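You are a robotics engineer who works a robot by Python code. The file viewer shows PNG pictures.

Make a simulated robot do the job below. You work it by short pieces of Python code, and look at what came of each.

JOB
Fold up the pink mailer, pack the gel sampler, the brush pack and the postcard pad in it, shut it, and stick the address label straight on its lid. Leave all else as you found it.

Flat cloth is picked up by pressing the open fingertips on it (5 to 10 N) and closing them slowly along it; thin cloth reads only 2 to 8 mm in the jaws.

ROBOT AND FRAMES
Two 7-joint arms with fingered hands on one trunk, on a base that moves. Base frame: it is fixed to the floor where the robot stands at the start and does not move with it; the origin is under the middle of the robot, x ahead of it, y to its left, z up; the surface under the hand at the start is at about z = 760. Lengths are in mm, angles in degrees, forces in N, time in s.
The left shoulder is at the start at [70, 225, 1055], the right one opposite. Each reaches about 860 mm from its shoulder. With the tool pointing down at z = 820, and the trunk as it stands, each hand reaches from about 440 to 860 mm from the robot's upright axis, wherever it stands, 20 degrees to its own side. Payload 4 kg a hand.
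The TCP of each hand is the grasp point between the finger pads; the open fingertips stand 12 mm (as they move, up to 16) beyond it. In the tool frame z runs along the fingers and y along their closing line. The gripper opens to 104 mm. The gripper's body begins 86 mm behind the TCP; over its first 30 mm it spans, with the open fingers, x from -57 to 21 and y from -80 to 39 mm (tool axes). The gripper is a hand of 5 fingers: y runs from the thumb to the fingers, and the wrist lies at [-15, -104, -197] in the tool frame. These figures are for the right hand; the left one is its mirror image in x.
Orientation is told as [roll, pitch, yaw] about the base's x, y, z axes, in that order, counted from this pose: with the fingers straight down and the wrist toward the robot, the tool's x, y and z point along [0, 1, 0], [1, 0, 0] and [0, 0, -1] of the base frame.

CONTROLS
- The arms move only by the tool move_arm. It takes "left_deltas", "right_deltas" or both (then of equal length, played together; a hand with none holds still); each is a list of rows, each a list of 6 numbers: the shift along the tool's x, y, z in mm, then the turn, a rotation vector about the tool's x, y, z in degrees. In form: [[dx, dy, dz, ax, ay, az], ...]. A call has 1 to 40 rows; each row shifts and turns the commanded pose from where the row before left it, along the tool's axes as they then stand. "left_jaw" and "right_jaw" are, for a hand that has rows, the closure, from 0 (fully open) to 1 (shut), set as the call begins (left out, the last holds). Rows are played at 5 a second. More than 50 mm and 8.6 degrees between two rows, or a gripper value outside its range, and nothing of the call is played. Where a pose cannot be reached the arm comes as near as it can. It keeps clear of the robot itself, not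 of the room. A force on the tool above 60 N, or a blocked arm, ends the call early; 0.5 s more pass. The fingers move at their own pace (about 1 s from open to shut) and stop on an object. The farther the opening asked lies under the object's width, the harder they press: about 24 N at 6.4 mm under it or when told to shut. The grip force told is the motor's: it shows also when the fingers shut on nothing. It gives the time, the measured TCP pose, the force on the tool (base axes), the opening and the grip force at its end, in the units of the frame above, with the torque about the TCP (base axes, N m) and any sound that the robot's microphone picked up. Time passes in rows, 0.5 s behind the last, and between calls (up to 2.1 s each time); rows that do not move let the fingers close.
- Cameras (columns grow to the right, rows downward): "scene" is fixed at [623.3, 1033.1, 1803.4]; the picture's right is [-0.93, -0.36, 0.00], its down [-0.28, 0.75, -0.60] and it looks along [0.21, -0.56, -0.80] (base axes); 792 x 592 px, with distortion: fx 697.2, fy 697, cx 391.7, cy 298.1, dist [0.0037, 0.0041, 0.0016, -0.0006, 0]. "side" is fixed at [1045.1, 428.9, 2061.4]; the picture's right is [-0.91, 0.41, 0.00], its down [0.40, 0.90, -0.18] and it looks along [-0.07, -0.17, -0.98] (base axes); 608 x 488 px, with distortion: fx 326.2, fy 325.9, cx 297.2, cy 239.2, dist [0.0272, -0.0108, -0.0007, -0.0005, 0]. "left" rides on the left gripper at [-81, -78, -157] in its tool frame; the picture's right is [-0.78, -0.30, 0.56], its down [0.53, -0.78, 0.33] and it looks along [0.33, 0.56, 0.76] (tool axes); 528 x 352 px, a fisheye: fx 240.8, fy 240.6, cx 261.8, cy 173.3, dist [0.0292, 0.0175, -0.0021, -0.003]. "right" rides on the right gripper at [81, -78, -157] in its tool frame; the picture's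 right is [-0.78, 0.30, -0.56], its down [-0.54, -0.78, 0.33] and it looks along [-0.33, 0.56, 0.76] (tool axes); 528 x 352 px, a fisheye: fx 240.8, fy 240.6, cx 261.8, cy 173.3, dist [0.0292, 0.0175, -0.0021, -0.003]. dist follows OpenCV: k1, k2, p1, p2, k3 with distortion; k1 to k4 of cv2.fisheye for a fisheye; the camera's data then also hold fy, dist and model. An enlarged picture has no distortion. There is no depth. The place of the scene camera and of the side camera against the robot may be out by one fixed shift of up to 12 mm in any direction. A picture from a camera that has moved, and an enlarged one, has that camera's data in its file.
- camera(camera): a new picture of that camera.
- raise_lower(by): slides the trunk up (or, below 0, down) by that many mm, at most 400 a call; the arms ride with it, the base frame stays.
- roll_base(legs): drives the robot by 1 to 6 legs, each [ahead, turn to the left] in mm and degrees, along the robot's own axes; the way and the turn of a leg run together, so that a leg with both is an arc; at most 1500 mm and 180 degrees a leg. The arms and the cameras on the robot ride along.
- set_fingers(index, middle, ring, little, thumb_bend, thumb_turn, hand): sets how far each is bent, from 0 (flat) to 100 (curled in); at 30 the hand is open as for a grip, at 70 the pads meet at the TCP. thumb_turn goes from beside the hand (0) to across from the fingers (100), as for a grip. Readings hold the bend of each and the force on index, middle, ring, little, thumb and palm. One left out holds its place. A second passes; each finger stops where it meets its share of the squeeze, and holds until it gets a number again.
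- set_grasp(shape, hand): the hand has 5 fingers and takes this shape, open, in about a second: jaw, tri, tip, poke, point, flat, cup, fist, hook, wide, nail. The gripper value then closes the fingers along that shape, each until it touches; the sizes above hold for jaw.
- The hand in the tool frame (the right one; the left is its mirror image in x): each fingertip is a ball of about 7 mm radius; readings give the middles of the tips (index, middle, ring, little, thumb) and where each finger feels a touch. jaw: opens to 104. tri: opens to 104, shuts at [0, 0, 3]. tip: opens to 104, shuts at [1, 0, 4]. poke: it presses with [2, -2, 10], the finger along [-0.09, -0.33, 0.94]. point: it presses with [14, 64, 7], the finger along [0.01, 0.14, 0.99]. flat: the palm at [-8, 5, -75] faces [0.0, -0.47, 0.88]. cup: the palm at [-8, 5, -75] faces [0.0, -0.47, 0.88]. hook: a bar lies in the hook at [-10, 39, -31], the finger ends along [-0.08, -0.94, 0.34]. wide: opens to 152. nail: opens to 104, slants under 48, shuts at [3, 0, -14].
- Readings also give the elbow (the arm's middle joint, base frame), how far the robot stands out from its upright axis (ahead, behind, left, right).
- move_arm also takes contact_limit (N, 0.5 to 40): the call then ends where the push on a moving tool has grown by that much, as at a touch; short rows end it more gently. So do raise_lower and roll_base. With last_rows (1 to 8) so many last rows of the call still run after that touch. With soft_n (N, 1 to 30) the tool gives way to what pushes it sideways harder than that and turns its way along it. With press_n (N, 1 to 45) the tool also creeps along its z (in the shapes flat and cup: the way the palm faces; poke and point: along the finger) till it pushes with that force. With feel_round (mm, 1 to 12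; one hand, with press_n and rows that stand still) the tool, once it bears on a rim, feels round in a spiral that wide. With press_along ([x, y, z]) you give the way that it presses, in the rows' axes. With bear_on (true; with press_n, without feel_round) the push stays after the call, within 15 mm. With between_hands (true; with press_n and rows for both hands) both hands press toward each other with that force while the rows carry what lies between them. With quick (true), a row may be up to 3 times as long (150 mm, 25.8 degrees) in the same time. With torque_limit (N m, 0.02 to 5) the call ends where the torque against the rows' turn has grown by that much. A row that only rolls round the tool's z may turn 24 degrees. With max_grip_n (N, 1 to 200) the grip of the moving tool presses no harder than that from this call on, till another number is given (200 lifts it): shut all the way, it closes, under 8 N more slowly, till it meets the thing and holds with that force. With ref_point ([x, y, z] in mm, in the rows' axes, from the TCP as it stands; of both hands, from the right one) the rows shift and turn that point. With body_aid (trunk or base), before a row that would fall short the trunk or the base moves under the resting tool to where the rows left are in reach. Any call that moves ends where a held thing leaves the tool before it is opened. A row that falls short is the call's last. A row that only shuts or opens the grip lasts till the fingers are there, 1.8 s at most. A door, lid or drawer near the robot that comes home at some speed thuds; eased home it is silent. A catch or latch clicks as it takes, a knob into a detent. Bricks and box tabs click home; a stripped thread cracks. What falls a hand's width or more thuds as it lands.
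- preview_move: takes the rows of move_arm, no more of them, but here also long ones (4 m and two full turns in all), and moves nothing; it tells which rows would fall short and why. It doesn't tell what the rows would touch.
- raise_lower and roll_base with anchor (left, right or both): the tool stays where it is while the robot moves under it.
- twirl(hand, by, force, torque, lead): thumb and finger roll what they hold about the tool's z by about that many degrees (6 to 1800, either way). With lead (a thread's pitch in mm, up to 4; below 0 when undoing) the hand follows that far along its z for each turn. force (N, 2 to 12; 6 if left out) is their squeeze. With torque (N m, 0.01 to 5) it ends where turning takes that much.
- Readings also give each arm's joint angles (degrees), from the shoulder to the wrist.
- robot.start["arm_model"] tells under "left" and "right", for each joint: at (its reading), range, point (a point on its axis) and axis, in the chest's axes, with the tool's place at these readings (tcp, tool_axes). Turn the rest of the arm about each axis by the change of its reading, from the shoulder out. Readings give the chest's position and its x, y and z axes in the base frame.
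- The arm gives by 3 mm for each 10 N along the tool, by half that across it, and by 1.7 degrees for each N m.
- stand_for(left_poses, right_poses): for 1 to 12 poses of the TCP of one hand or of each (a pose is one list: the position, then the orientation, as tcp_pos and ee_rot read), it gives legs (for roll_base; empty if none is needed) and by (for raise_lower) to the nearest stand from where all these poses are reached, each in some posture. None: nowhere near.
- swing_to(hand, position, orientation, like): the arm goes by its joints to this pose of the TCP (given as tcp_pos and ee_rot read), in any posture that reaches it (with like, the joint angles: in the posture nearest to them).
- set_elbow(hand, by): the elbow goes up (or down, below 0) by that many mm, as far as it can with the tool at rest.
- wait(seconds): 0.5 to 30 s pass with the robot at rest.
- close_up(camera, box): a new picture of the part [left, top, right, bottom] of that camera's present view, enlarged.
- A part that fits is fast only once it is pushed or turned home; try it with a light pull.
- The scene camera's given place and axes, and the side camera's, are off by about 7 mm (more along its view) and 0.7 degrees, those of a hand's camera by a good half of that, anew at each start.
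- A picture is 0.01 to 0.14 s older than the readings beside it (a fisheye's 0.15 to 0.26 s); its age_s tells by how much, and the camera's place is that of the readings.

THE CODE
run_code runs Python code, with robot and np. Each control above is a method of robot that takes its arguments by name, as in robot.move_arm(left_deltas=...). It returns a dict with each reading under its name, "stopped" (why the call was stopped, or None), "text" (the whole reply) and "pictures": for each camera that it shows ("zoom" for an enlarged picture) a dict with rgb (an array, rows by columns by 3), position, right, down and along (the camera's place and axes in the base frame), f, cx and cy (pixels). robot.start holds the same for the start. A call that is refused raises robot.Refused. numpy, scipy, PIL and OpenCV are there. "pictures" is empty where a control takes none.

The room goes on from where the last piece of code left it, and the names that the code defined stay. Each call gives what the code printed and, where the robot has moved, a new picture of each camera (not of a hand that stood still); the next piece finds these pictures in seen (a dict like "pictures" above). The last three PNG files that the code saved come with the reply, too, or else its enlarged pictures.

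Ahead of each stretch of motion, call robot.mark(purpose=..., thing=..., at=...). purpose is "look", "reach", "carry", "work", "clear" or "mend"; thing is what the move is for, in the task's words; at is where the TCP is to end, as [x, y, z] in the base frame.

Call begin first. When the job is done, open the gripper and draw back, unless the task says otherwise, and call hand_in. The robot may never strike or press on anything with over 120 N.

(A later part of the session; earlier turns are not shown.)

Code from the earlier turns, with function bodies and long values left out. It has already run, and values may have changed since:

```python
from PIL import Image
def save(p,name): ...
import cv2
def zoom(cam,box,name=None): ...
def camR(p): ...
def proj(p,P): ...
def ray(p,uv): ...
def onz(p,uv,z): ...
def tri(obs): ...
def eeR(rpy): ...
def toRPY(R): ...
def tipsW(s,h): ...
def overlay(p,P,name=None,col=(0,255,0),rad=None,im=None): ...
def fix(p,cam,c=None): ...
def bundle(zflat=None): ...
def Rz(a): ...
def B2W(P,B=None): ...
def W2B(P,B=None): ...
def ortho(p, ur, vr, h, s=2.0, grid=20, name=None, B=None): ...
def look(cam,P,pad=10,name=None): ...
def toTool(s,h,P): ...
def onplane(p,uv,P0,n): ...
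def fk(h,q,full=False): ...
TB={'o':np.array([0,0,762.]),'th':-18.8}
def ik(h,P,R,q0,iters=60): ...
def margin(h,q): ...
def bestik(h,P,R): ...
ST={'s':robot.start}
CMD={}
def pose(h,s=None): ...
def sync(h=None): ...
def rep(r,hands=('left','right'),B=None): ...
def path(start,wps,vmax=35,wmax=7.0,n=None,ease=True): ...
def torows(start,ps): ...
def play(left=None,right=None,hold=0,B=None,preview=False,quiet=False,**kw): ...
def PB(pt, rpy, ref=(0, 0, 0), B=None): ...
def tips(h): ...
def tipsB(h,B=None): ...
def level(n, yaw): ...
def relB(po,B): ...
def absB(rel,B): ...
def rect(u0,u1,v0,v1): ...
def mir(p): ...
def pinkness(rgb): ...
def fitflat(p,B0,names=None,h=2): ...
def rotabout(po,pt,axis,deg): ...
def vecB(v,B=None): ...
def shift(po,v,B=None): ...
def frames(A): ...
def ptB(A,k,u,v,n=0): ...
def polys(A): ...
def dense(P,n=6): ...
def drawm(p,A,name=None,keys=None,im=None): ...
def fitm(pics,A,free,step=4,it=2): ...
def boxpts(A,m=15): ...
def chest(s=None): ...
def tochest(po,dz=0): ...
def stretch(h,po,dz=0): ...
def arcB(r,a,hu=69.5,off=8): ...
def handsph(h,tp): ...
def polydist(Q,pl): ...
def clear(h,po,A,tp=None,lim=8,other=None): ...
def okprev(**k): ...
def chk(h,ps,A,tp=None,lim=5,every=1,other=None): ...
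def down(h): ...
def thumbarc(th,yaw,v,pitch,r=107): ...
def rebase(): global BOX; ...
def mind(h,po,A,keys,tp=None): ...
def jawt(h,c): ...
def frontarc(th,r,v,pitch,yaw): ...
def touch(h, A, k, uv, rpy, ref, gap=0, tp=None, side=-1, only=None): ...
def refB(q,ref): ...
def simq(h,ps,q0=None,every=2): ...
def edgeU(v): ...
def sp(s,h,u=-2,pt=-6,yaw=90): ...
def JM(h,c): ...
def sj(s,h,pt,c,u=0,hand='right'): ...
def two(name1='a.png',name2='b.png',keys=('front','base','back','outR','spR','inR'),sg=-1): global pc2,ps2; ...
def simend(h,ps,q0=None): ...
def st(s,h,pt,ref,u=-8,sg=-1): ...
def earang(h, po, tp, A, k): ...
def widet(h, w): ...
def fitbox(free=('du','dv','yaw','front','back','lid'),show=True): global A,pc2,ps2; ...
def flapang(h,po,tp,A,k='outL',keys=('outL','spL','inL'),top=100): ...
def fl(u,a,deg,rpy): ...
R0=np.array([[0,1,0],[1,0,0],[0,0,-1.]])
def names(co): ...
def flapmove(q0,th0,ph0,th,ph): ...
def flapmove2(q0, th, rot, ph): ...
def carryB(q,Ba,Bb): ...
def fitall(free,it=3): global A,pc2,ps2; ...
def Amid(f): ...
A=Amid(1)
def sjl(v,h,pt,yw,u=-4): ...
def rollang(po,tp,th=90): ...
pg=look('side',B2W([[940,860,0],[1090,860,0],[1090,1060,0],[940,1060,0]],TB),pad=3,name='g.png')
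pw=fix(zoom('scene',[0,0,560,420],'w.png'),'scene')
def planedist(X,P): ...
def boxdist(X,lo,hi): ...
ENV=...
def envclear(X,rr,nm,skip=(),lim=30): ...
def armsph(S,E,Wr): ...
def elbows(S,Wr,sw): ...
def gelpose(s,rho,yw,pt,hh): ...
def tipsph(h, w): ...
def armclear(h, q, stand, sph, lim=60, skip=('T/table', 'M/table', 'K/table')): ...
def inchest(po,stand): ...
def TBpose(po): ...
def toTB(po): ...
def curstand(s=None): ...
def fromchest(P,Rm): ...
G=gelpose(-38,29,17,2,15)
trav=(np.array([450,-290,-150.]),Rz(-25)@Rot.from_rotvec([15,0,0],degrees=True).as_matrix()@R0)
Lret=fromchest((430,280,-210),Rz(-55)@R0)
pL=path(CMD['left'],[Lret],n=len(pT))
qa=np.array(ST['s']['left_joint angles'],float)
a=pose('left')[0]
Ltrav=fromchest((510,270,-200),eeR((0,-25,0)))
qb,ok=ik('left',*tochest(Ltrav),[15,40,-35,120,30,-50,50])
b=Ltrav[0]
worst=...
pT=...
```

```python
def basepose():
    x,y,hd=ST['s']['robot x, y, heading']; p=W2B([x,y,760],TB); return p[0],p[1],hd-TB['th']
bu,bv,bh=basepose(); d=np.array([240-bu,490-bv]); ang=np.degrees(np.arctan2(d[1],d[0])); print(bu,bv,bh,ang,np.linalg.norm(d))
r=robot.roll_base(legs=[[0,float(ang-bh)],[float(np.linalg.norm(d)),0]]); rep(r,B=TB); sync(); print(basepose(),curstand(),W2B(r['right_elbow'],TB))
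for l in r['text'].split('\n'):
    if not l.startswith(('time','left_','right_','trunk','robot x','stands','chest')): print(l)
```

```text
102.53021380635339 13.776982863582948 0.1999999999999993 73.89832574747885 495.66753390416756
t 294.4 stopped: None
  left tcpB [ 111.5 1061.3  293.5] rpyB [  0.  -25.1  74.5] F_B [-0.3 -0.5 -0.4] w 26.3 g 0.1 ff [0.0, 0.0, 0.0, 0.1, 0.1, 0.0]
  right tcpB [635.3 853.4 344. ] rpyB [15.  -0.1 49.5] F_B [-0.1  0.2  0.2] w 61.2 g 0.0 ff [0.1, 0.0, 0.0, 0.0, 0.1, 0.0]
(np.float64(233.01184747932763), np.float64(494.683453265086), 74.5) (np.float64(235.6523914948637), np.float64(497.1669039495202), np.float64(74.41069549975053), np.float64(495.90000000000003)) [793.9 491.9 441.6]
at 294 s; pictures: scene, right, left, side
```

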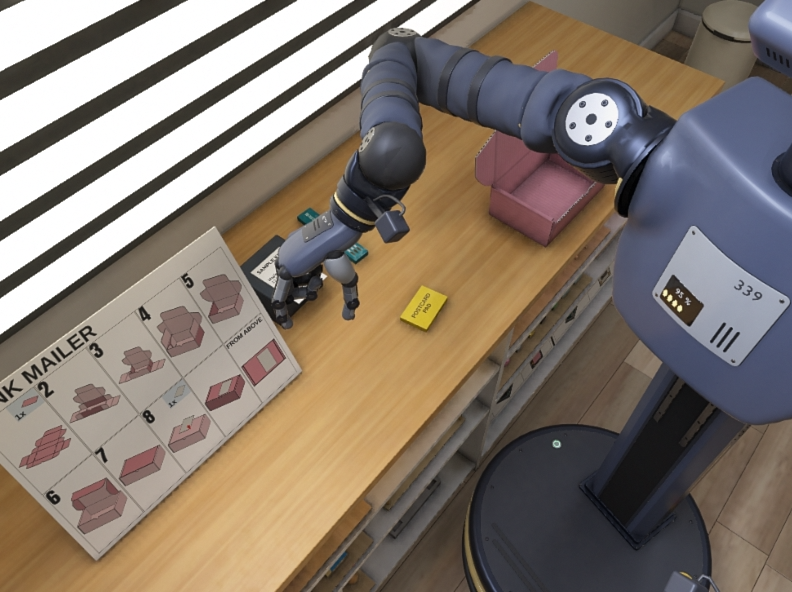

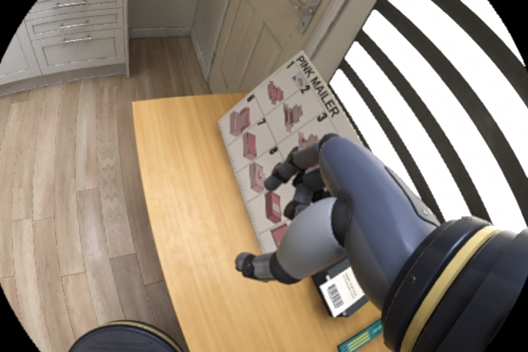

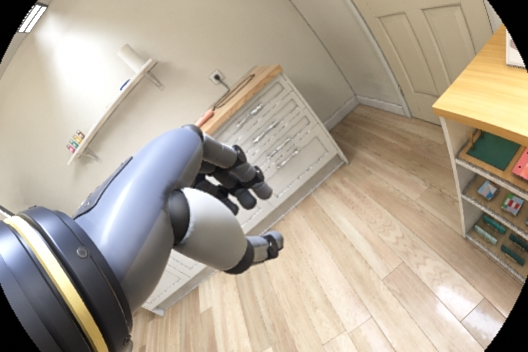

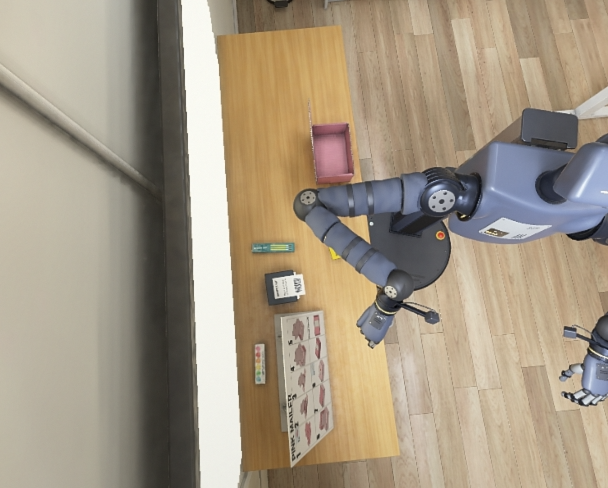

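```python
S0=curstand(); DZ=-245; S1=(S0[0],S0[1],S0[2],S0[3]+DZ)
SP=tipsph('right',61)
G=gelpose(-38,29,17,2,15); GR=G[1]
st0=(np.array([1015,715,120.]),GR); hi=(st0[0]-[0,0,DZ],GR)
pA=path(CMD['right'],[TBpose(hi)],vmax=42,wmax=8)
q=np.array(ST['s']['right_joint angles'],float)
for po in pA: q,ok=ik('right',*tochest(po),q)
c,pts=armclear('right',q,S1,SP); print(len(pA),ok,np.round(q),np.round(pts[3]),c)
AP=[(np.array([1022,745,62.]),GR),(np.array([1022,790,38.]),GR),(np.array([1018,850,36.]),GR),(G[0]+[0,-14,19],GR),G]
for i,po in enumerate(path(st0,AP,vmax=18)):
    q,ok=ik('right',*inchest(po,S1),q); c,pts=armclear('right',q,S1,SP,skip=('T/table','M/table','K/table'))
    if i%2: print(ok,np.round(po[0]),np.round(q),np.round(pts[3]),dict(list(c.items())[:4]))
okprev(right=pA)
```

```text
12 True [ 44. 114. -58.  89. 102. -35.  52.] [749. 350. 343.] {'ringK/wall': 27, 'middleK/wall': 28, 'palm/wall': 30, 'thumbT/disp': 33, 'littleK/wall': 33, 'indexP/wall': 34, 'indexM/wall': 37, 'indexT/wall': 43, 'thumbM/disp': 46}
True [1018.  721.  100.] [ 43. 112. -60.  88. 100. -32.  53.] [755. 357. 336.] {'thumbT/disp': 15, 'ringK/wall': 24, 'middleK/wall': 25, 'thumbM/disp': 27}
True [1022.  738.   70.] [ 40. 108. -60.  87.  96. -30.  56.] [767. 373. 321.] {'thumbT/disp': 8, 'thumbM/disp': 11, 'ringK/wall': 20, 'middleK/wall': 21}
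True [1022.  762.   49.] [ 38. 103. -57.  85.  90. -30.  61.] [777. 390. 303.] {'thumbM/disp': 12, 'thumbT/disp': 13, 'thenar/disp': 19, 'ringK/wall': 20}
True [1022.  795.   38.] [ 38.  97. -53.  82.  83. -34.  65.] [788. 411. 276.] {'ringK/wall': 20, 'middleK/wall': 21, 'palm/wall': 23, 'indexP/wall': 26}
True [1020.  829.   37.] [ 40.  90. -48.  79.  76. -40.  67.] [794. 434. 248.] {'cam/card': 22, 'ringK/wall': 22, 'middleK/wall': 23, 'palm/wall': 25}
True [1017.  864.   36.] [ 44.  83. -45.  75.  70. -45.  67.] [798. 463. 221.] {'cam/card': 20, 'ringK/wall': 25, 'thumbT/foot': 26, 'middleK/wall': 26}
True [1015.  900.   35.] [ 48.  76. -44.  70.  65. -49.  66.] [798. 497. 198.] {'cam/card': 18, 'wrist/card': 22, 'fore/card': 24, 'thumbT/foot': 24}
True [1015.  921.   21.] [ 50.  71. -45.  66.  62. -49.  65.] [795. 519. 185.] {'thumbT/foot': 14, 'fore/card': 17, 'cam/card': 24, 'thumbM/foot': 24}
at 294 s; pictures: scene, side
```

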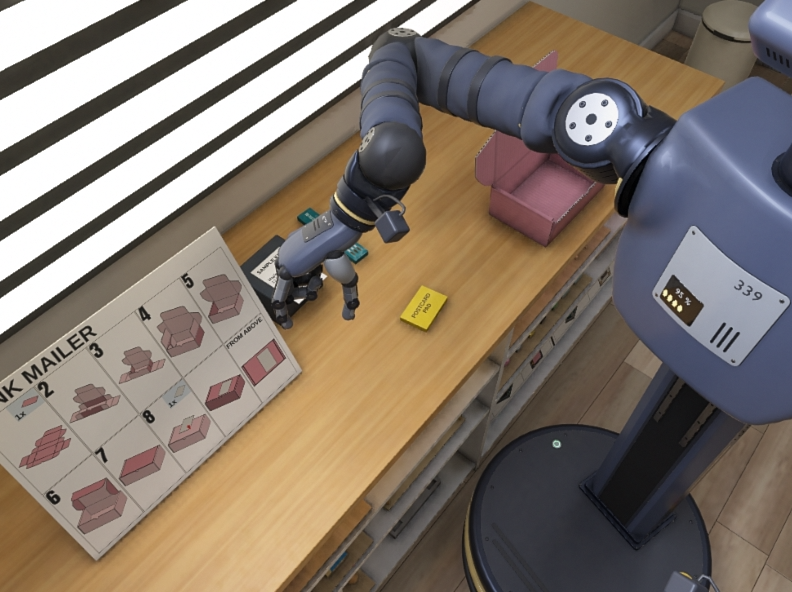

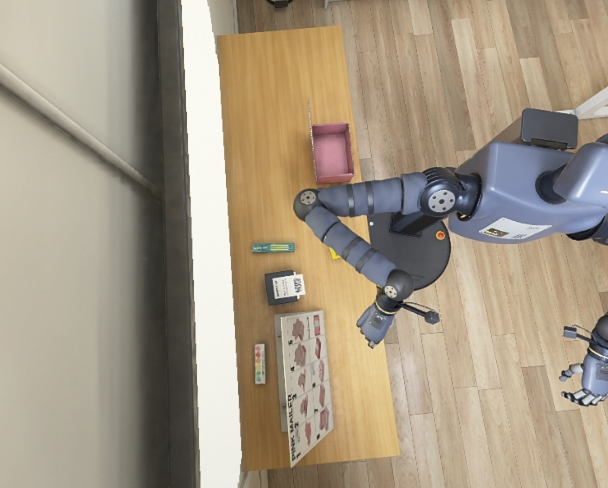

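```python
print('junction',[np.round(W2B(onz(pw,p,760),TB)[0],1).tolist() for p in [(742,3),(520,178),(330,322)]])
sc=W2B(pg['position'],TB); oc=W2B(pw['position'],TB)
for nm,px in [('frame bottom',(400,193)),('frame bottom',(100,405)),('lowest white',(400,178)),('lowest white',(100,385))]:
    d=Rz(-TB['th'])@ray(pw,px)[0]
    # meet the plane through the side camera and the line u=1107.7,h=0
    n=np.cross([0,1,0],np.array([1107.7,0,0])-sc*[1,0,1]); t=((sc-oc)@n)/(d@n); print(nm,np.round(oc+t*d,1))
for u in (1080,1100,1120,1140): 
    d=Rz(-TB['th'])@ray(pw,(400,193))[0]; print(u,np.round(oc+d*(u-oc[0])/d[0]))
pr=fix(robot.camera(camera='right')['pictures']['right'],'right')
prz=fix(zoom('right',[300,0,528,300],'r.png'),'right')
pz=fix(zoom('side',[170,0,260,110],'s.png'),'side')
```

```text
junction [[1104.4, -453.7, 0.0], [1094.4, 226.3, 0.0], [1096.4, 642.2, 0.0]]
frame bottom [1077.9  494.8  151.2]
frame bottom [1077.3  977.2  154.6]
lowest white [1072.1  495.9  180.9]
lowest white [1070.8  967.8  187.3]
1080 [1080.  493.  149.]
1100 [1100.  476.  127.]
1120 [1120.  460.  106.]
1140 [1140.  443.   84.]
at 294 s; pictures: r.png, s.png
```

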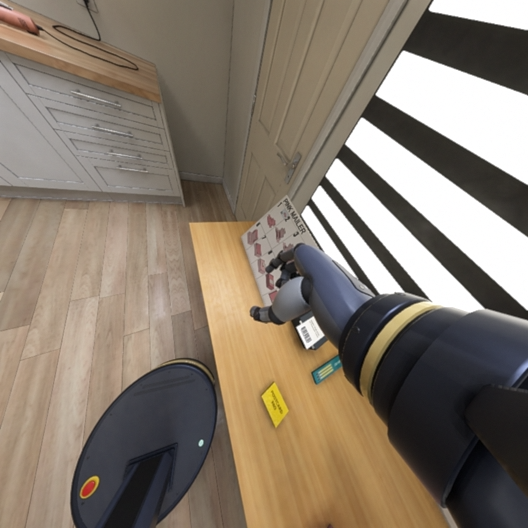

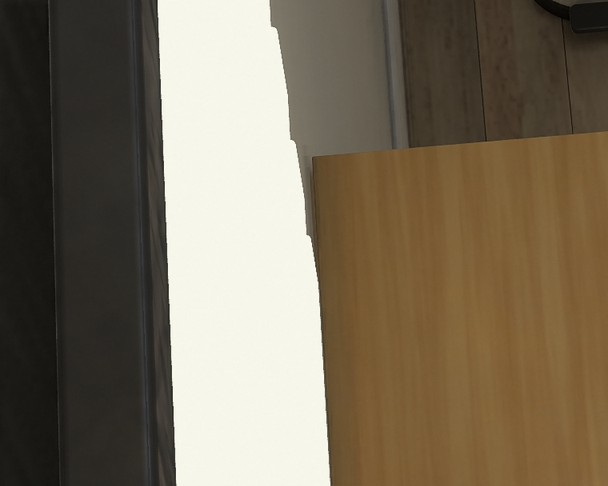

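```python
ENV['blinds']=lambda X:boxdist(X,(1066,-300,135),(1200,1400,1500))
st0=(np.array([972,738,128.]),GR); hi=(st0[0]-[0,0,DZ],GR)
pA=path(CMD['right'],[TBpose(hi)],vmax=42,wmax=8)
q=np.array(ST['s']['right_joint angles'],float)
for po in pA: q,ok=ik('right',*tochest(po),q)
for dz in (245,120,0): print(armclear('right',q,S1[:3]+(S1[3]+dz,),SP)[0])
AP=[(np.array([1000,762,84.]),GR),(np.array([1019,792,42.]),GR),(np.array([1018,850,36.]),GR),(G[0]+[0,-14,19],GR),G]
for i,po in enumerate(path(st0,AP,vmax=18)):
    q,ok=ik('right',*inchest(po,S1),q); c,pts=armclear('right',q,S1,SP,skip=('T/table','M/table','K/table'))
    if i%2 and i<9: print(ok,np.round(po[0]),np.round(pts[3]),dict(list(c.items())[:4]))
okprev(right=pA)
r=play(right=pA,B=TB); print(r['right_joint angles'],W2B(r['right_elbow'],TB),curstand())
```

```text
{'ringK/blinds': 36, 'middleK/blinds': 37, 'palm/blinds': 39, 'indexP/blinds': 42, 'littleK/blinds': 42, 'indexM/blinds': 46, 'indexT/blinds': 52}
{'ringK/blinds': 36, 'middleK/blinds': 37, 'palm/blinds': 39, 'indexP/blinds': 42, 'littleK/blinds': 42, 'indexM/blinds': 46, 'indexT/blinds': 52, 'thumbT/card': 57, 'thumbM/card': 58}
{'ringK/blinds': 36, 'middleK/blinds': 37, 'palm/blinds': 39, 'thumbT/disp': 40, 'indexP/blinds': 42, 'littleK/blinds': 42, 'indexM/blinds': 46, 'thumbM/disp': 52, 'indexT/disp': 53, 'indexT/blinds': 53, 'ringK/disp': 56, 'middleK/disp': 60}
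True [982. 745. 114.] [752. 357. 345.] {'thumbT/disp': 26, 'ringK/blinds': 26, 'middleK/blinds': 27, 'palm/blinds': 29}
True [998. 759.  88.] [766. 374. 326.] {'thumbT/disp': 5, 'ringK/blinds': 10, 'middleK/blinds': 11, 'thumbM/disp': 13}
True [1012.  776.   59.] [779. 393. 301.] {'palm/blinds': 0, 'indexP/blinds': 2, 'middleK/blinds': 2, 'ringK/blinds': 10}
True [1019.  797.   41.] [787. 411. 277.] {'palm/blinds': 4, 'indexP/blinds': 8, 'middleK/blinds': 18, 'cam/card': 23}
t 297.1 stopped: None
  right tcpB [970.6 735.3 374. ] rpyB [29.   2.  15.3] F_B [-0.6  0.1  0.1] w 61.2 g 0.0 ff [0.0, 0.0, 0.0, 0.0, 0.0, 0.0]
   err right [-1.4 -2.7  1. ] 0.4
   >> right joints allow a turn about the tool's z of: [140.0, -140.0]
[44.4, 115.0, -55.4, 98.3, 91.9, -37.4, 65.1] [742.2 343.9 593.5] (np.float64(234.9998109255706), np.float64(495.36021122507003), np.float64(74.41069549975053), np.float64(495.49999999999994))
at 297 s; pictures: scene, right, side
```

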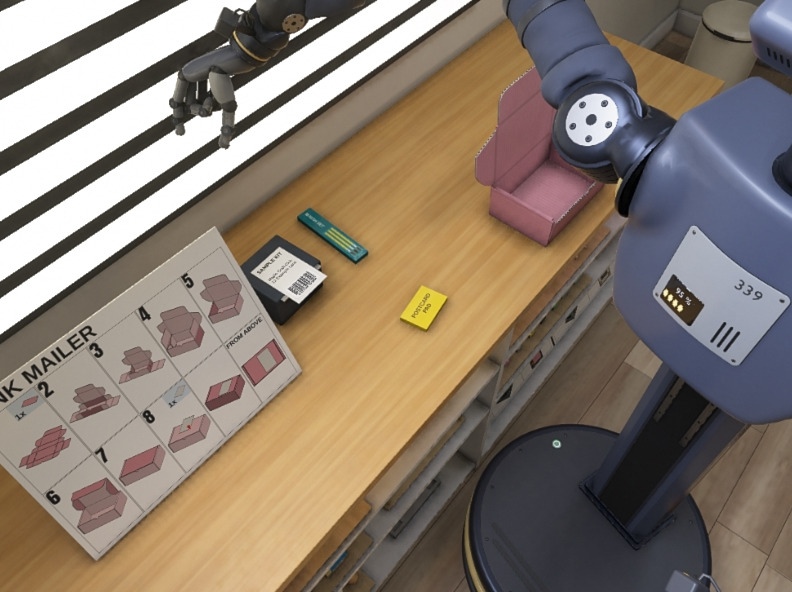

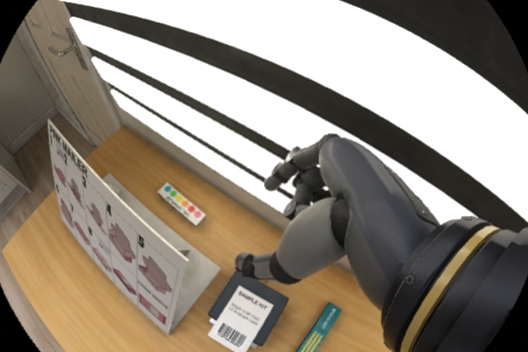

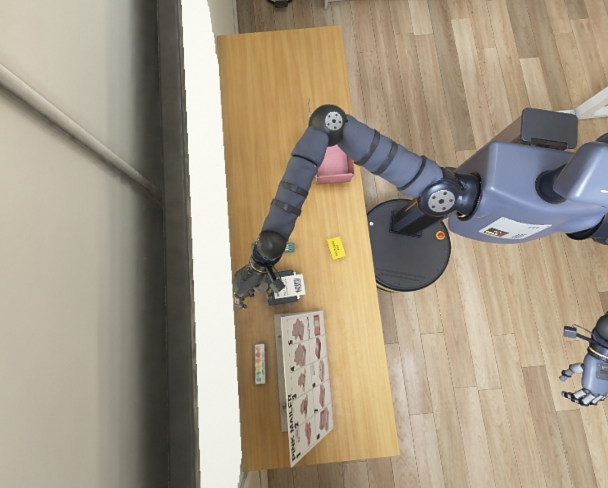

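```python
prg=look('right',B2W([[985,875,0],[1050,875,30],[1050,1045,30],[985,1045,0]],TB),pad=4,name='g.png')
prd=look('right',B2W([[815,610,0],[975,610,80],[975,800,80],[815,800,0]],TB),pad=4,name='d.png')
prw=fix(zoom('right',[60,40,260,240],'w.png'),'right')
```

```text
at 297 s; pictures: g.png, d.png, w.png
```

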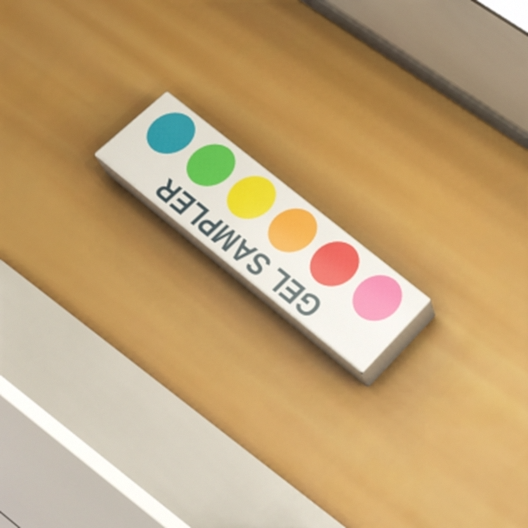

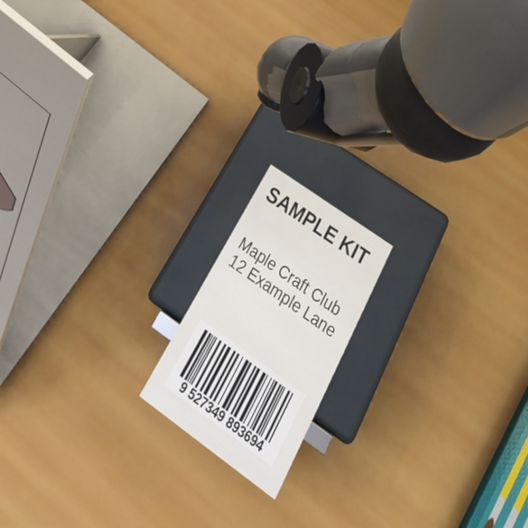

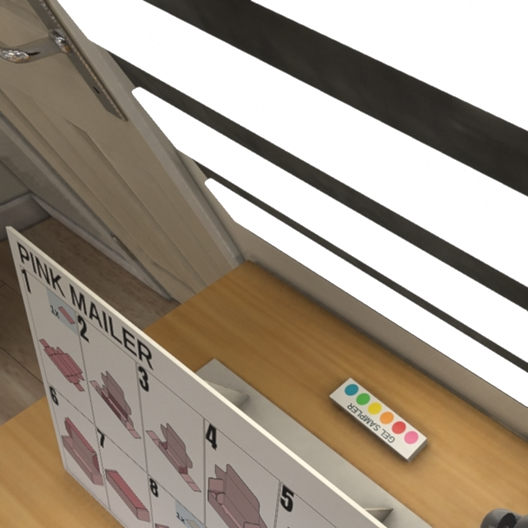

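```python
for a,b in [((431,300),(257,110)),((362,374),(326,108)),((95,155),(333,398)),((167,92),(261,401))]:
    X,e=tri([(prg,a),(pg,b)]); print(np.round(W2B(X,TB),1),e)
print('bottom corners on table',[np.round(W2B(onz(prg,p,760),TB)[0],1).tolist() for p in [(436,318),(371,386),(102,167)]])
for h in (14,18,22): print(h,[np.round(W2B(onz(prg,p,760+h),TB)[0],1).tolist() for p in [(431,300),(362,374),(95,155),(167,92)]])
print('disp',[np.round(W2B(onz(prd,p,760+74),TB)[0],1).tolist() for p in [(262,105),(449,216),(352,443),(149,297)]])
print('label',[np.round(W2B(onz(prd,p,760+74.5),TB)[0],1).tolist() for p in [(271,165),(392,246),(276,499),(140,395)]])
print('foot',np.round(W2B(onz(prd,(208,99),763),TB)[0],1),'card top',np.round(W2B(onz(prd,(92,76),760+271),TB)[0],1))
print('junction',[np.round(W2B(onz(prg,p,760),TB)[0],1).tolist() for p in [(305,2),(527,148)]])
oc=W2B(prw['position'],TB); print(oc)
for px in [(240,225),(527,403)]:
    d=Rz(-TB['th'])@ray(prw,px)[0]; t=((sc-oc)@n)/(d@n); print('lowest slat edge',np.round(oc+t*d,1))
```

```text
[1029.3  890.2   33.7] [1.1, 1.1]
[995.4 893.2  29.4] [1.1, 1.1]
[1003.3 1030.6   27.1] [1.6, 1.6]
[1038.1 1028.4   28.1] [1.2, 1.2]
bottom corners on table [[1033.9, 895.0, 0.0], [1000.0, 897.3, 0.0], [1007.8, 1040.6, 0.0]]
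14 [[1035.0, 896.5, 14.0], [999.2, 898.2, 14.0], [1007.3, 1038.2, 14.0], [1042.9, 1036.5, 14.0]]
18 [[1034.1, 895.1, 18.0], [998.5, 896.9, 18.0], [1006.6, 1035.8, 18.0], [1041.9, 1034.1, 18.0]]
22 [[1033.1, 893.8, 22.0], [997.8, 895.5, 22.0], [1005.8, 1033.4, 22.0], [1040.8, 1031.7, 22.0]]
disp [[962.6, 754.2, 74.0], [973.6, 637.5, 74.0], [866.2, 630.7, 74.0], [859.0, 747.9, 74.0]]
label [[940.6, 732.0, 74.5], [944.7, 656.4, 74.5], [831.1, 649.6, 74.5], [827.0, 726.0, 74.5]]
foot [954.7 791.5   3. ] card top [914.4 789.3 271. ]
junction [[1110.9, 1030.5, 0.0], [1110.8, 912.1, 0.0]]
[903.9 711.3 558.9]
lowest slat edge [1071.8 1177.   182.5]
lowest slat edge [1068.9  782.4  197.4]
at 297 s; pictures: none, as the robot has not moved
```

```python
ENV['blinds']=lambda X:np.minimum(boxdist(X,(1066,-300,165),(1200,1400,1500)),boxdist(X,(1088,-300,110),(1200,1400,1500)))
ENV['wall']=lambda X:1107-X[:,0]
ENV['disp']=lambda X:np.minimum(boxdist(X,(857,628,0),(971,756,75)),boxdist(X,(824,648,70),(944,733,76)))
CARD=[(766,789,0),(770,1210,0),(915,1206,273),(910,789,273)]
GEL=np.array([1019,964.5,0]); G=gelpose(-38,29,17,2,14); GR=G[1]
S0=curstand(); S1=(S0[0],S0[1],S0[2],S0[3]+DZ); q=np.array(ST['s']['right_joint angles'],float)
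print(armclear('right',q,S1,SP)[0])
cur=toTB(pose('right')); st0=(cur[0]+[0,0,DZ],cur[1])
AP=[(np.array([1000,768,98.]),GR),(np.array([1018,795,52.]),GR),(np.array([1021,830,38.]),GR),(np.array([1019,875,36.]),GR),(G[0]+[0,-14,19],GR),G]
for i,po in enumerate(path(st0,AP,vmax=18)):
    q,ok=ik('right',*inchest(po,S1),q); c,pts=armclear('right',q,S1,SP,skip=('T/table','M/table','K/table'))
    if i%2: print(ok,np.round(po[0]),np.round(pts[3]),dict(list(c.items())[:4]))
r=robot.raise_lower(by=DZ); rep(r,B=TB); sync(); print(curstand(),W2B(r['right_elbow'],TB))
```

```text
{'ringK/blinds': 35, 'middleK/blinds': 36, 'palm/blinds': 38, 'littleK/blinds': 41, 'thumbT/disp': 42, 'indexP/blinds': 42, 'indexM/blinds': 46, 'indexT/disp': 52, 'thumbM/disp': 54, 'ringK/disp': 58}
True [982. 747. 120.] [754. 355. 337.] {'ringK/blinds': 25, 'middleK/blinds': 26, 'palm/blinds': 28, 'littleK/blinds': 31}
True [999. 767.  99.] [769. 376. 316.] {'middleK/blinds': 9, 'ringK/blinds': 10, 'palm/blinds': 12, 'thumbT/disp': 14}
True [1012.  782.   71.] [780. 394. 295.] {'thumbM/disp': 8, 'palm/blinds': 10, 'thumbT/disp': 11, 'indexP/blinds': 11}
True [1019.  802.   48.] [788. 412. 272.] {'middleK/blinds': 12, 'ringK/blinds': 12, 'palm/blinds': 14, 'cam/card': 15}
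True [1021.  834.   38.] [795. 438. 241.] {'middleK/blinds': 10, 'palm/blinds': 13, 'ringK/blinds': 14, 'indexP/blinds': 15}
True [1019.  868.   36.] [798. 467. 216.] {'middleK/blinds': 12, 'palm/blinds': 14, 'ringK/blinds': 16, 'indexP/blinds': 17}
True [1017.  903.   34.] [797. 501. 196.] {'middleK/blinds': 15, 'palm/blinds': 16, 'cam/card': 17, 'indexP/blinds': 19}
True [1017.  924.   20.] [794. 524. 183.] {'fore/card': 15, 'thumbT/foot': 16, 'palm/blinds': 21, 'indexP/blinds': 22}
t 300.6 stopped: None
  left tcpB [ 110.6 1058.5   51.9] rpyB [  0.  -25.2  74.5] F_B [-0.   0.9 -0.7] w 26.3 g 0.0 ff [0.0, 0.0, 0.0, 0.0, 0.1, 0.0]
  right tcpB [970.9 736.6 129.6] rpyB [29.   2.  15.3] F_B [ 0.4  0.  -0.1] w 61.2 g 0.0 ff [0.0, 0.1, 0.1, 0.0, 0.0, 0.0]
(np.float64(235.3401997124211), np.float64(496.5324464718471), np.float64(74.41069549975053), np.float64(253.1)) [743.3 342.7 350. ]
at 301 s; pictures: scene, right, left, side
```

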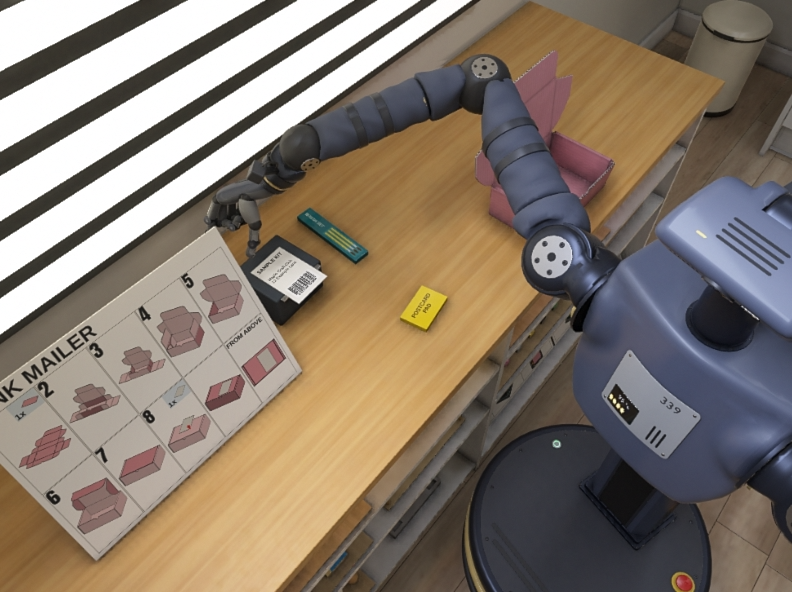

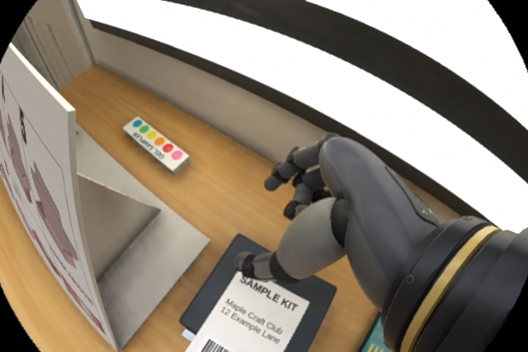

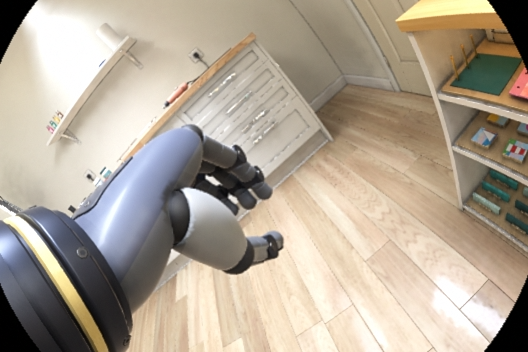

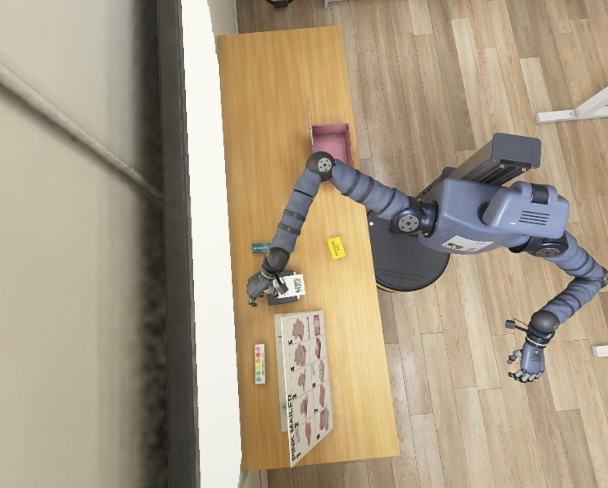

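```python
prg2=look('right',B2W([[985,875,0],[1050,875,30],[1050,1045,30],[985,1045,0]],TB),pad=4,name='g.png')
prf=fix(robot.camera(camera='right')['pictures']['right'],'right')
im=np.ascontiguousarray(prf['rgb']).copy()
def drawl(im,p,P,col=(255,0,0)): cv2.polylines(im,[np.round(proj(p,B2W(dense(np.array(P,float)),TB))*8).astype('int32')],True,col,1,cv2.LINE_AA,3)
drawl(im,prf,CARD); drawl(im,prf,[(857,628,75),(971,628,75),(971,756,75),(857,756,75)]); drawl(im,prf,[(1110,700,0),(1110,1300,0)],(0,255,0)); drawl(im,prf,[(1110,700,115),(1110,1300,115)],(0,0,255)); drawl(im,prf,[(1070,700,185),(1070,1300,185)],(255,0,255)); drawl(im,prf,[(1088,700,140),(1088,1300,140)],(0,255,255))
Image.fromarray(im).resize((1056,704),Image.BICUBIC).save('o.png')
psz=look('side',B2W([[850,640,0],[1100,640,0],[1100,1060,0],[850,1060,0]],TB),pad=10,name='s.png')
```

```text
at 301 s; pictures: g.png, o.png, s.png
```

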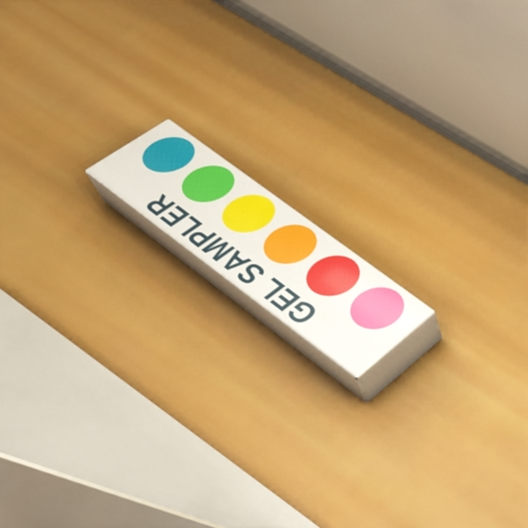

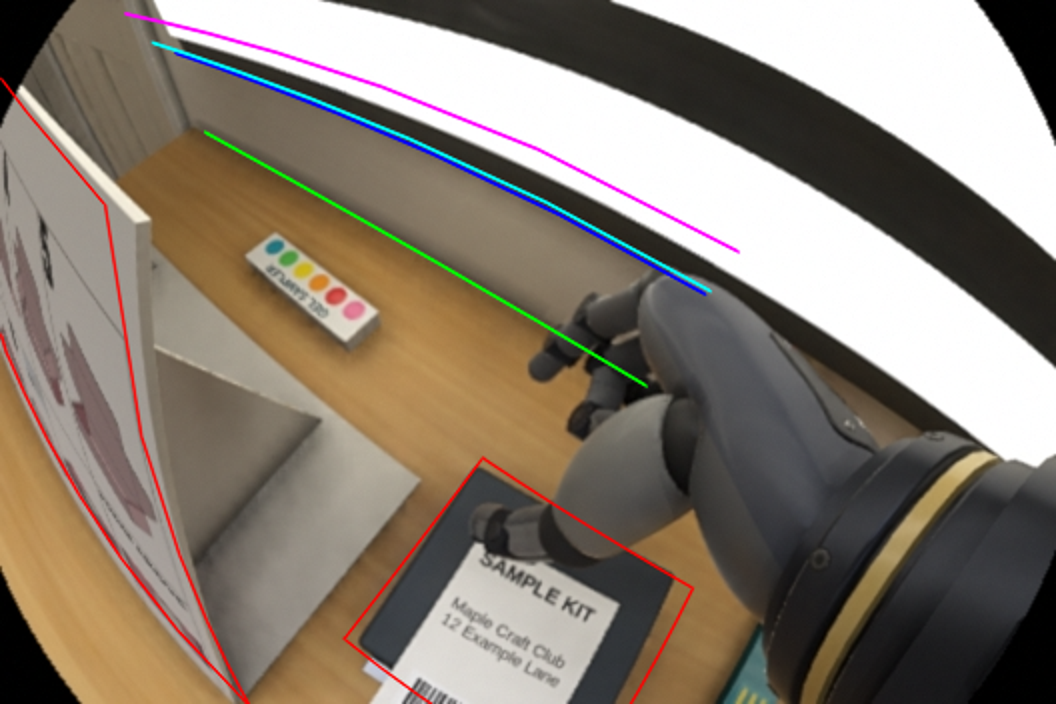

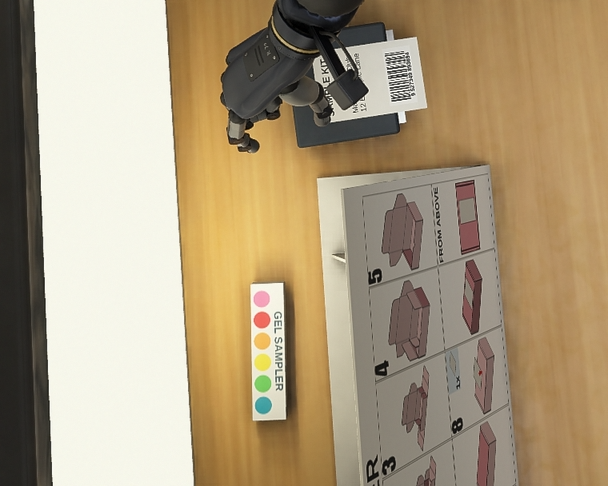

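```python
for a,b in [((431,300),(434,310)),((362,374),(357,378)),((95,155),(85,172)),((167,92),(165,119)),((371,386),(366,401)),((436,318),(441,337))]:
    X,e=tri([(prg,a),(prg2,b)]); print(np.round(W2B(X,TB),1),e)
print('bottom',[np.round(W2B(onz(prg2,p,760),TB)[0],1).tolist() for p in [(441,337),(366,401)]])
for h in (14,17,20): print(h,[np.round(W2B(onz(prg2,p,760+h),TB)[0],1).tolist() for p in [(434,310),(357,378),(85,172),(165,119)]])
X,e=tri([(prd,(92,76)),(prf,(75,110))]); print('card top back',W2B(X,TB),e)
```

```text
[1033.3  895.    19.3] [0.6, 0.6]
[998.2 896.8  18.5] [0.2, 0.2]
[1006.4 1037.    16.3] [0.5, 0.5]
[1041.  1034.5   17.9] [1.0, 1.0]
[998.4 896.2   4.7] [1.0, 1.0]
[1032.1  893.6    5.6] [0.6, 0.6]
bottom [[1033.9, 897.2, 0.0], [999.0, 899.4, 0.0]]
14 [[1035.2, 898.6, 14.0], [999.4, 899.7, 14.0], [1006.7, 1039.7, 14.0], [1041.9, 1039.2, 14.0]]
17 [[1033.9, 896.7, 17.0], [998.5, 897.8, 17.0], [1005.6, 1036.4, 17.0], [1040.5, 1035.9, 17.0]]
20 [[1032.5, 894.9, 20.0], [997.5, 896.0, 20.0], [1004.6, 1033.2, 20.0], [1039.1, 1032.6, 20.0]]
card top back [915.  791.2 263.8] [0.3, 0.3]
at 301 s; pictures: none, as the robot has not moved
```

```python
GEL=np.array([1019.6,966.5,0]); G=gelpose(-39,28,17,1,15.3); GR=G[1]; S1=curstand()
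AP=[(np.array([1001,770,98.]),GR),(np.array([1019,796,52.]),GR),(np.array([1023,830,37.]),GR),(np.array([1022,872,34.]),GR),(G[0]+[1,-20,17],GR)]
pA=path(CMD['right'],[TBpose(a) for a in AP],vmax=17); print(len(pA)); okprev(right=pA)
r=play(right=pA,B=TB); print(r['right_joint angles'],W2B(r['right_elbow'],TB),tipsB('right',TB))
print(armclear('right',np.array(r['right_joint angles']),curstand(),SP,lim=30)[0])
psz=look('side',B2W([[780,640,0],[1100,640,0],[1100,1060,0],[780,1060,0]],TB),pad=10,name='s.png')
prg3=look('right',B2W([[965,880,0],[1070,880,40],[1070,1045,30],[965,1045,0]],TB),pad=10,name='g.png')
```

```text
16
t 304.2 stopped: None
  right tcpB [1020.2  907.    31.8] rpyB [28.2  0.6 14.2] F_B [ 0.5 -0.3  0.3] w 61.2 g 0.1 ff [0.1, 0.1, 0.1, 0.0, 0.1, 0.0]
   err right [ 1.7 -0.6 -0.5] 0.4
   >> right joints allow a turn about the tool's z of: [70.0, -30.0]
[50.0, 73.2, -44.7, 67.9, 61.1, -49.8, 65.9] [796.4 505.2 194.5] [[1055.1  918.3   27.8]
 [1023.8  877.4   68.8]
 [1026.1  859.2   68.3]
 [1028.7  845.5   69. ]
 [ 983.5  898.6   29.9]]
{'middleK/blinds': 14, 'palm/blinds': 15, 'fore/card': 17, 'cam/card': 17, 'indexP/blinds': 17, 'wrist/card': 18, 'ringK/blinds': 18, 'thumbT/foot': 26, 'littleK/blinds': 28, 'ringK/wall': 30}
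at 304 s; pictures: scene, right, side, s.png, g.png
```

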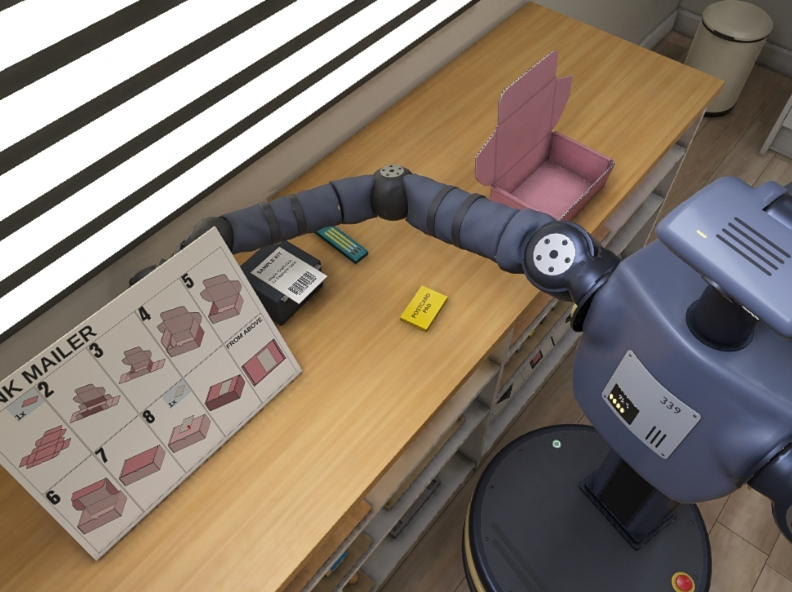

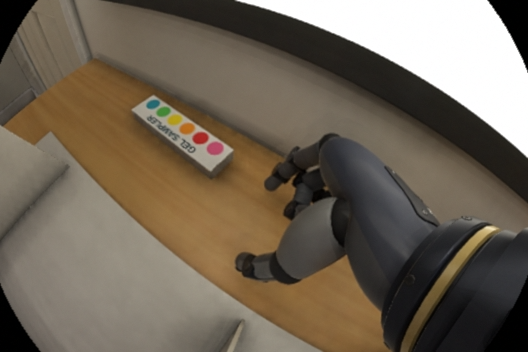

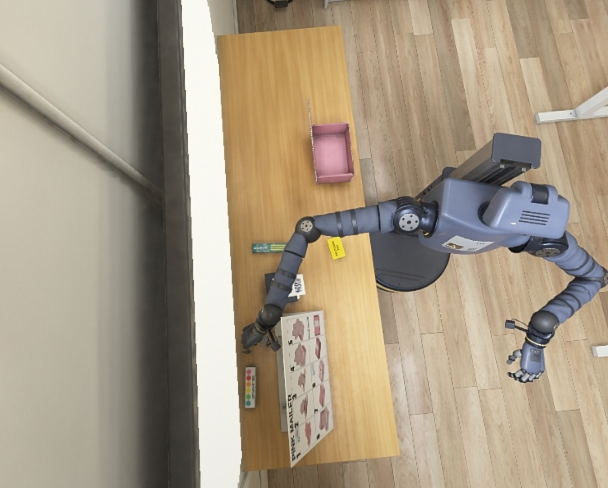

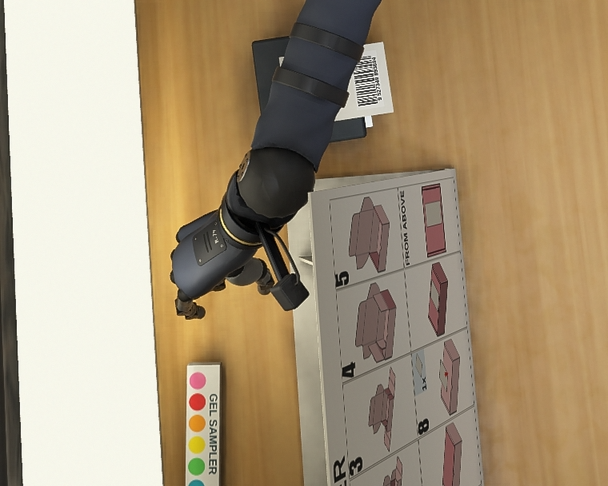

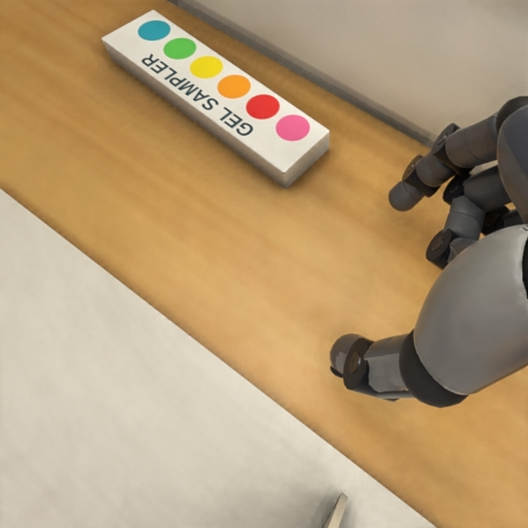

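```python
prg3=look('right',B2W([[1020,950,0],[1100,950,40],[1100,1140,30],[1020,1140,0]],TB),pad=6,name='g.png')
pg3=look('side',B2W([[980,940,0],[1120,940,0],[1120,1150,0],[980,1150,0]],TB),pad=3,name='s.png')
pk3=look('side',B2W([[740,480,0],[1120,480,0],[1120,1330,0],[740,1330,0]],TB),pad=3,name='k.png')
```

```text
at 304 s; pictures: g.png, s.png, k.png
```

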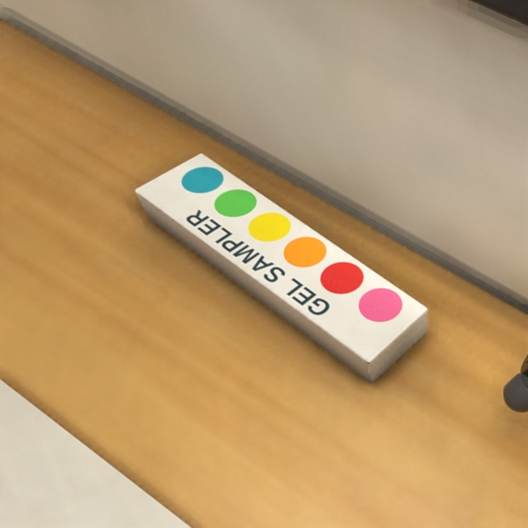

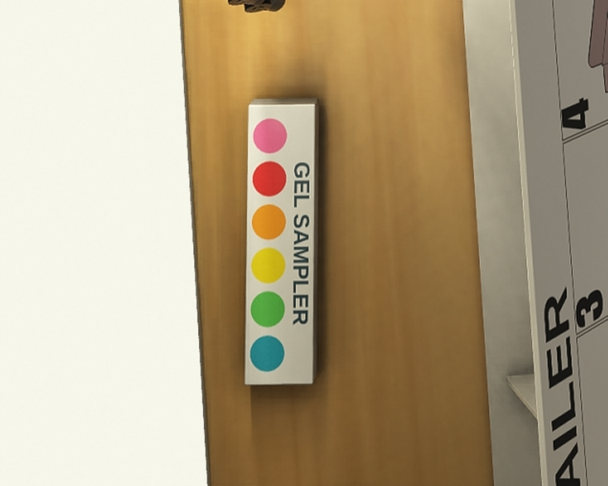

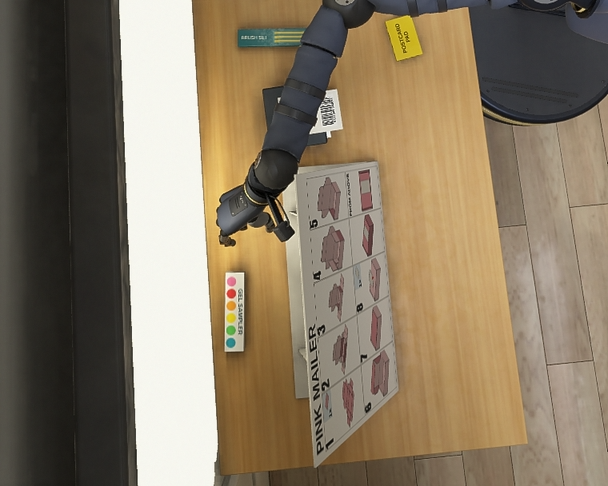

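```python
c1=np.array([W2B(onz(prg3,p,777),TB)[0] for p in [(428,309),(369,362),(135,190),(201,153)]]); print(np.round(c1,1))
c2=np.array([W2B(onz(pg3,p,777),TB)[0] for p in [(248,104),(315,104),(312,383),(245,383)]]); print(np.round(c2,1))
print('junction',[np.round(W2B(onz(prg3,p,760),TB)[0],1).tolist() for p in [(0,22),(527,312)]])
GEL=(c1.mean(0)+c2.mean(0)+[3,3,0])/2*[1,1,0]; d=(c2[2]+c2[3]-c2[0]-c2[1]); GELA=np.degrees(np.arctan2(-d[0],d[1])); print(GEL,GELA)
ENV['wall']=lambda X:1109-X[:,0]
ENV['blinds']=lambda X:np.minimum(boxdist(X,(1068,-300,160),(1200,1400,1500)),boxdist(X,(1103,-300,112),(1200,1400,1500)))
S1=curstand(); q0=np.array(ST['s']['right_joint angles'],float); out=[]
SPw=tipsph('right',50)
for fwd in (0,60,120):
  stand=(S1[0]+fwd*np.cos(np.radians(S1[2]))*0.5,S1[1]+fwd,S1[2],S1[3])
  for s in (-58,-48):
    for rho in (28,34,40,46):
      for yw in (0,8,16,24):
        for pt in (-10,-5,0):
          po=gelpose(s,rho,yw,pt,15.3); q,ok=ik('right',*inchest(po,stand),q0)
          if ok:
            c,pts=armclear('right',q,stand,SPw,skip=('T/table','M/table','K/table'))
            out.append((min(c.values()),fwd,s,rho,yw,pt,np.round(pts[3]).tolist(),round(np.linalg.norm(pts[5]-pts[1])),dict(list(c.items())[:4])))
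out.sort(key=lambda x:-x[0])
for o in out[:10]: print(o)
for o in [o for o in out if o[1]==0][:6]: print(o)
for o in [o for o in out if o[3]<=34][:6]: print(o)
```

```text
[[1074.2  971.6   17. ]
 [1039.6  974.7   17. ]
 [1050.8 1113.    17. ]
 [1085.9 1110.3   17. ]]
[[1071.1  970.6   17. ]
 [1035.6  974.    17. ]
 [1047.1 1111.8   17. ]
 [1082.  1108.5   17. ]]
junction [[1107.9, 1296.2, 0.0], [1111.0, 941.9, 0.0]]
[1062.3 1043.3    0. ] -4.651519995322511
(9, 0, -58, 46, 16, -10, [779.0, 566.0, 151.0], 590, {'middleK/wall': 9, 'ringK/wall': 10, 'indexP/wall': 12, 'indexM/wall': 12})
(9, 60, -58, 40, 16, -10, [801.0, 565.0, 176.0], 554, {'wrist/gusset': 9, 'fore/gusset': 10, 'middleK/wall': 10, 'fore/card': 11})
(9, 60, -58, 46, 16, -10, [800.0, 556.0, 174.0], 553, {'middleK/wall': 9, 'ringK/wall': 10, 'indexP/wall': 12, 'indexM/wall': 12})
(9, 120, -58, 46, 16, -10, [811.0, 564.0, 225.0], 520, {'middleK/wall': 9, 'ringK/wall': 10, 'indexP/wall': 12, 'indexM/wall': 12})
(8, 0, -48, 46, 16, -10, [776.0, 578.0, 149.0], 596, {'middleK/wall': 8, 'wrist/gusset': 9, 'ringK/wall': 9, 'fore/gusset': 11})
(8, 60, -48, 46, 16, -10, [799.0, 567.0, 168.0], 559, {'middleK/wall': 8, 'ringK/wall': 9, 'wrist/gusset': 10, 'fore/gusset': 11})
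(8, 120, -58, 40, 16, -10, [812.0, 569.0, 222.0], 520, {'fore/card': 8, 'wrist/gusset': 9, 'fore/gusset': 10, 'middleK/wall': 10})
(8, 120, -48, 46, 16, -10, [811.0, 571.0, 215.0], 525, {'middleK/wall': 8, 'wrist/gusset': 9, 'ringK/wall': 9, 'fore/gusset': 11})
(7, 0, -58, 40, 16, -10, [778.0, 576.0, 156.0], 592, {'fore/card': 7, 'wrist/gusset': 9, 'fore/gusset': 10, 'middleK/wall': 10})
(7, 0, -58, 46, 8, -5, [778.0, 572.0, 152.0], 590, {'wrist/gusset': 7, 'fore/card': 9, 'fore/gusset': 9, 'middleK/wall': 10})
(9, 0, -58, 46, 16, -10, [779.0, 566.0, 151.0], 590, {'middleK/wall': 9, 'ringK/wall': 10, 'indexP/wall': 12, 'indexM/wall': 12})
(8, 0, -48, 46, 16, -10, [776.0, 578.0, 149.0], 596, {'middleK/wall': 8, 'wrist/gusset': 9, 'ringK/wall': 9, 'fore/gusset': 11})
(7, 0, -58, 40, 16, -10, [778.0, 576.0, 156.0], 592, {'fore/card': 7, 'wrist/gusset': 9, 'fore/gusset': 10, 'middleK/wall': 10})
(7, 0, -58, 46, 8, -5, [778.0, 572.0, 152.0], 590, {'wrist/gusset': 7, 'fore/card': 9, 'fore/gusset': 9, 'middleK/wall': 10})
(3, 0, -58, 40, 8, 0, [776.0, 592.0, 161.0], 603, {'fore/card': 3, 'middleK/wall': 4, 'indexP/wall': 6, 'ringK/wall': 7})
(3, 0, -58, 40, 16, -5, [778.0, 584.0, 160.0], 602, {'middleK/wall': 3, 'ringK/wall': 3, 'indexP/wall': 7, 'palm/wall': 7})
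(4, 60, -58, 34, 16, -5, [801.0, 582.0, 178.0], 567, {'middleK/wall': 4, 'ringK/wall': 4, 'fore/card': 6, 'palm/wall': 8})
(4, 120, -58, 34, 16, -5, [813.0, 579.0, 216.0], 532, {'middleK/wall': 4, 'ringK/wall': 4, 'fore/card': 5, 'palm/wall': 8})
(3, 60, -58, 28, 24, -10, [801.0, 583.0, 179.0], 567, {'fore/card': 3, 'ringK/wall': 4, 'middleK/wall': 7, 'palm/wall': 9})
(2, 0, -58, 34, 24, -10, [777.0, 588.0, 162.0], 604, {'ringK/wall': 2, 'middleK/wall': 5, 'palm/wall': 6, 'littleK/wall': 7})
(2, 60, -58, 34, 16, -10, [801.0, 576.0, 177.0], 556, {'fore/card': 2, 'wrist/gusset': 2, 'fore/gusset': 4, 'middleK/wall': 11})
(2, 60, -58, 34, 24, -10, [801.0, 573.0, 179.0], 566, {'ringK/wall': 2, 'middleK/wall': 5, 'palm/wall': 6, 'littleK/wall': 7})
at 304 s; pictures: none, as the robot has not moved
```

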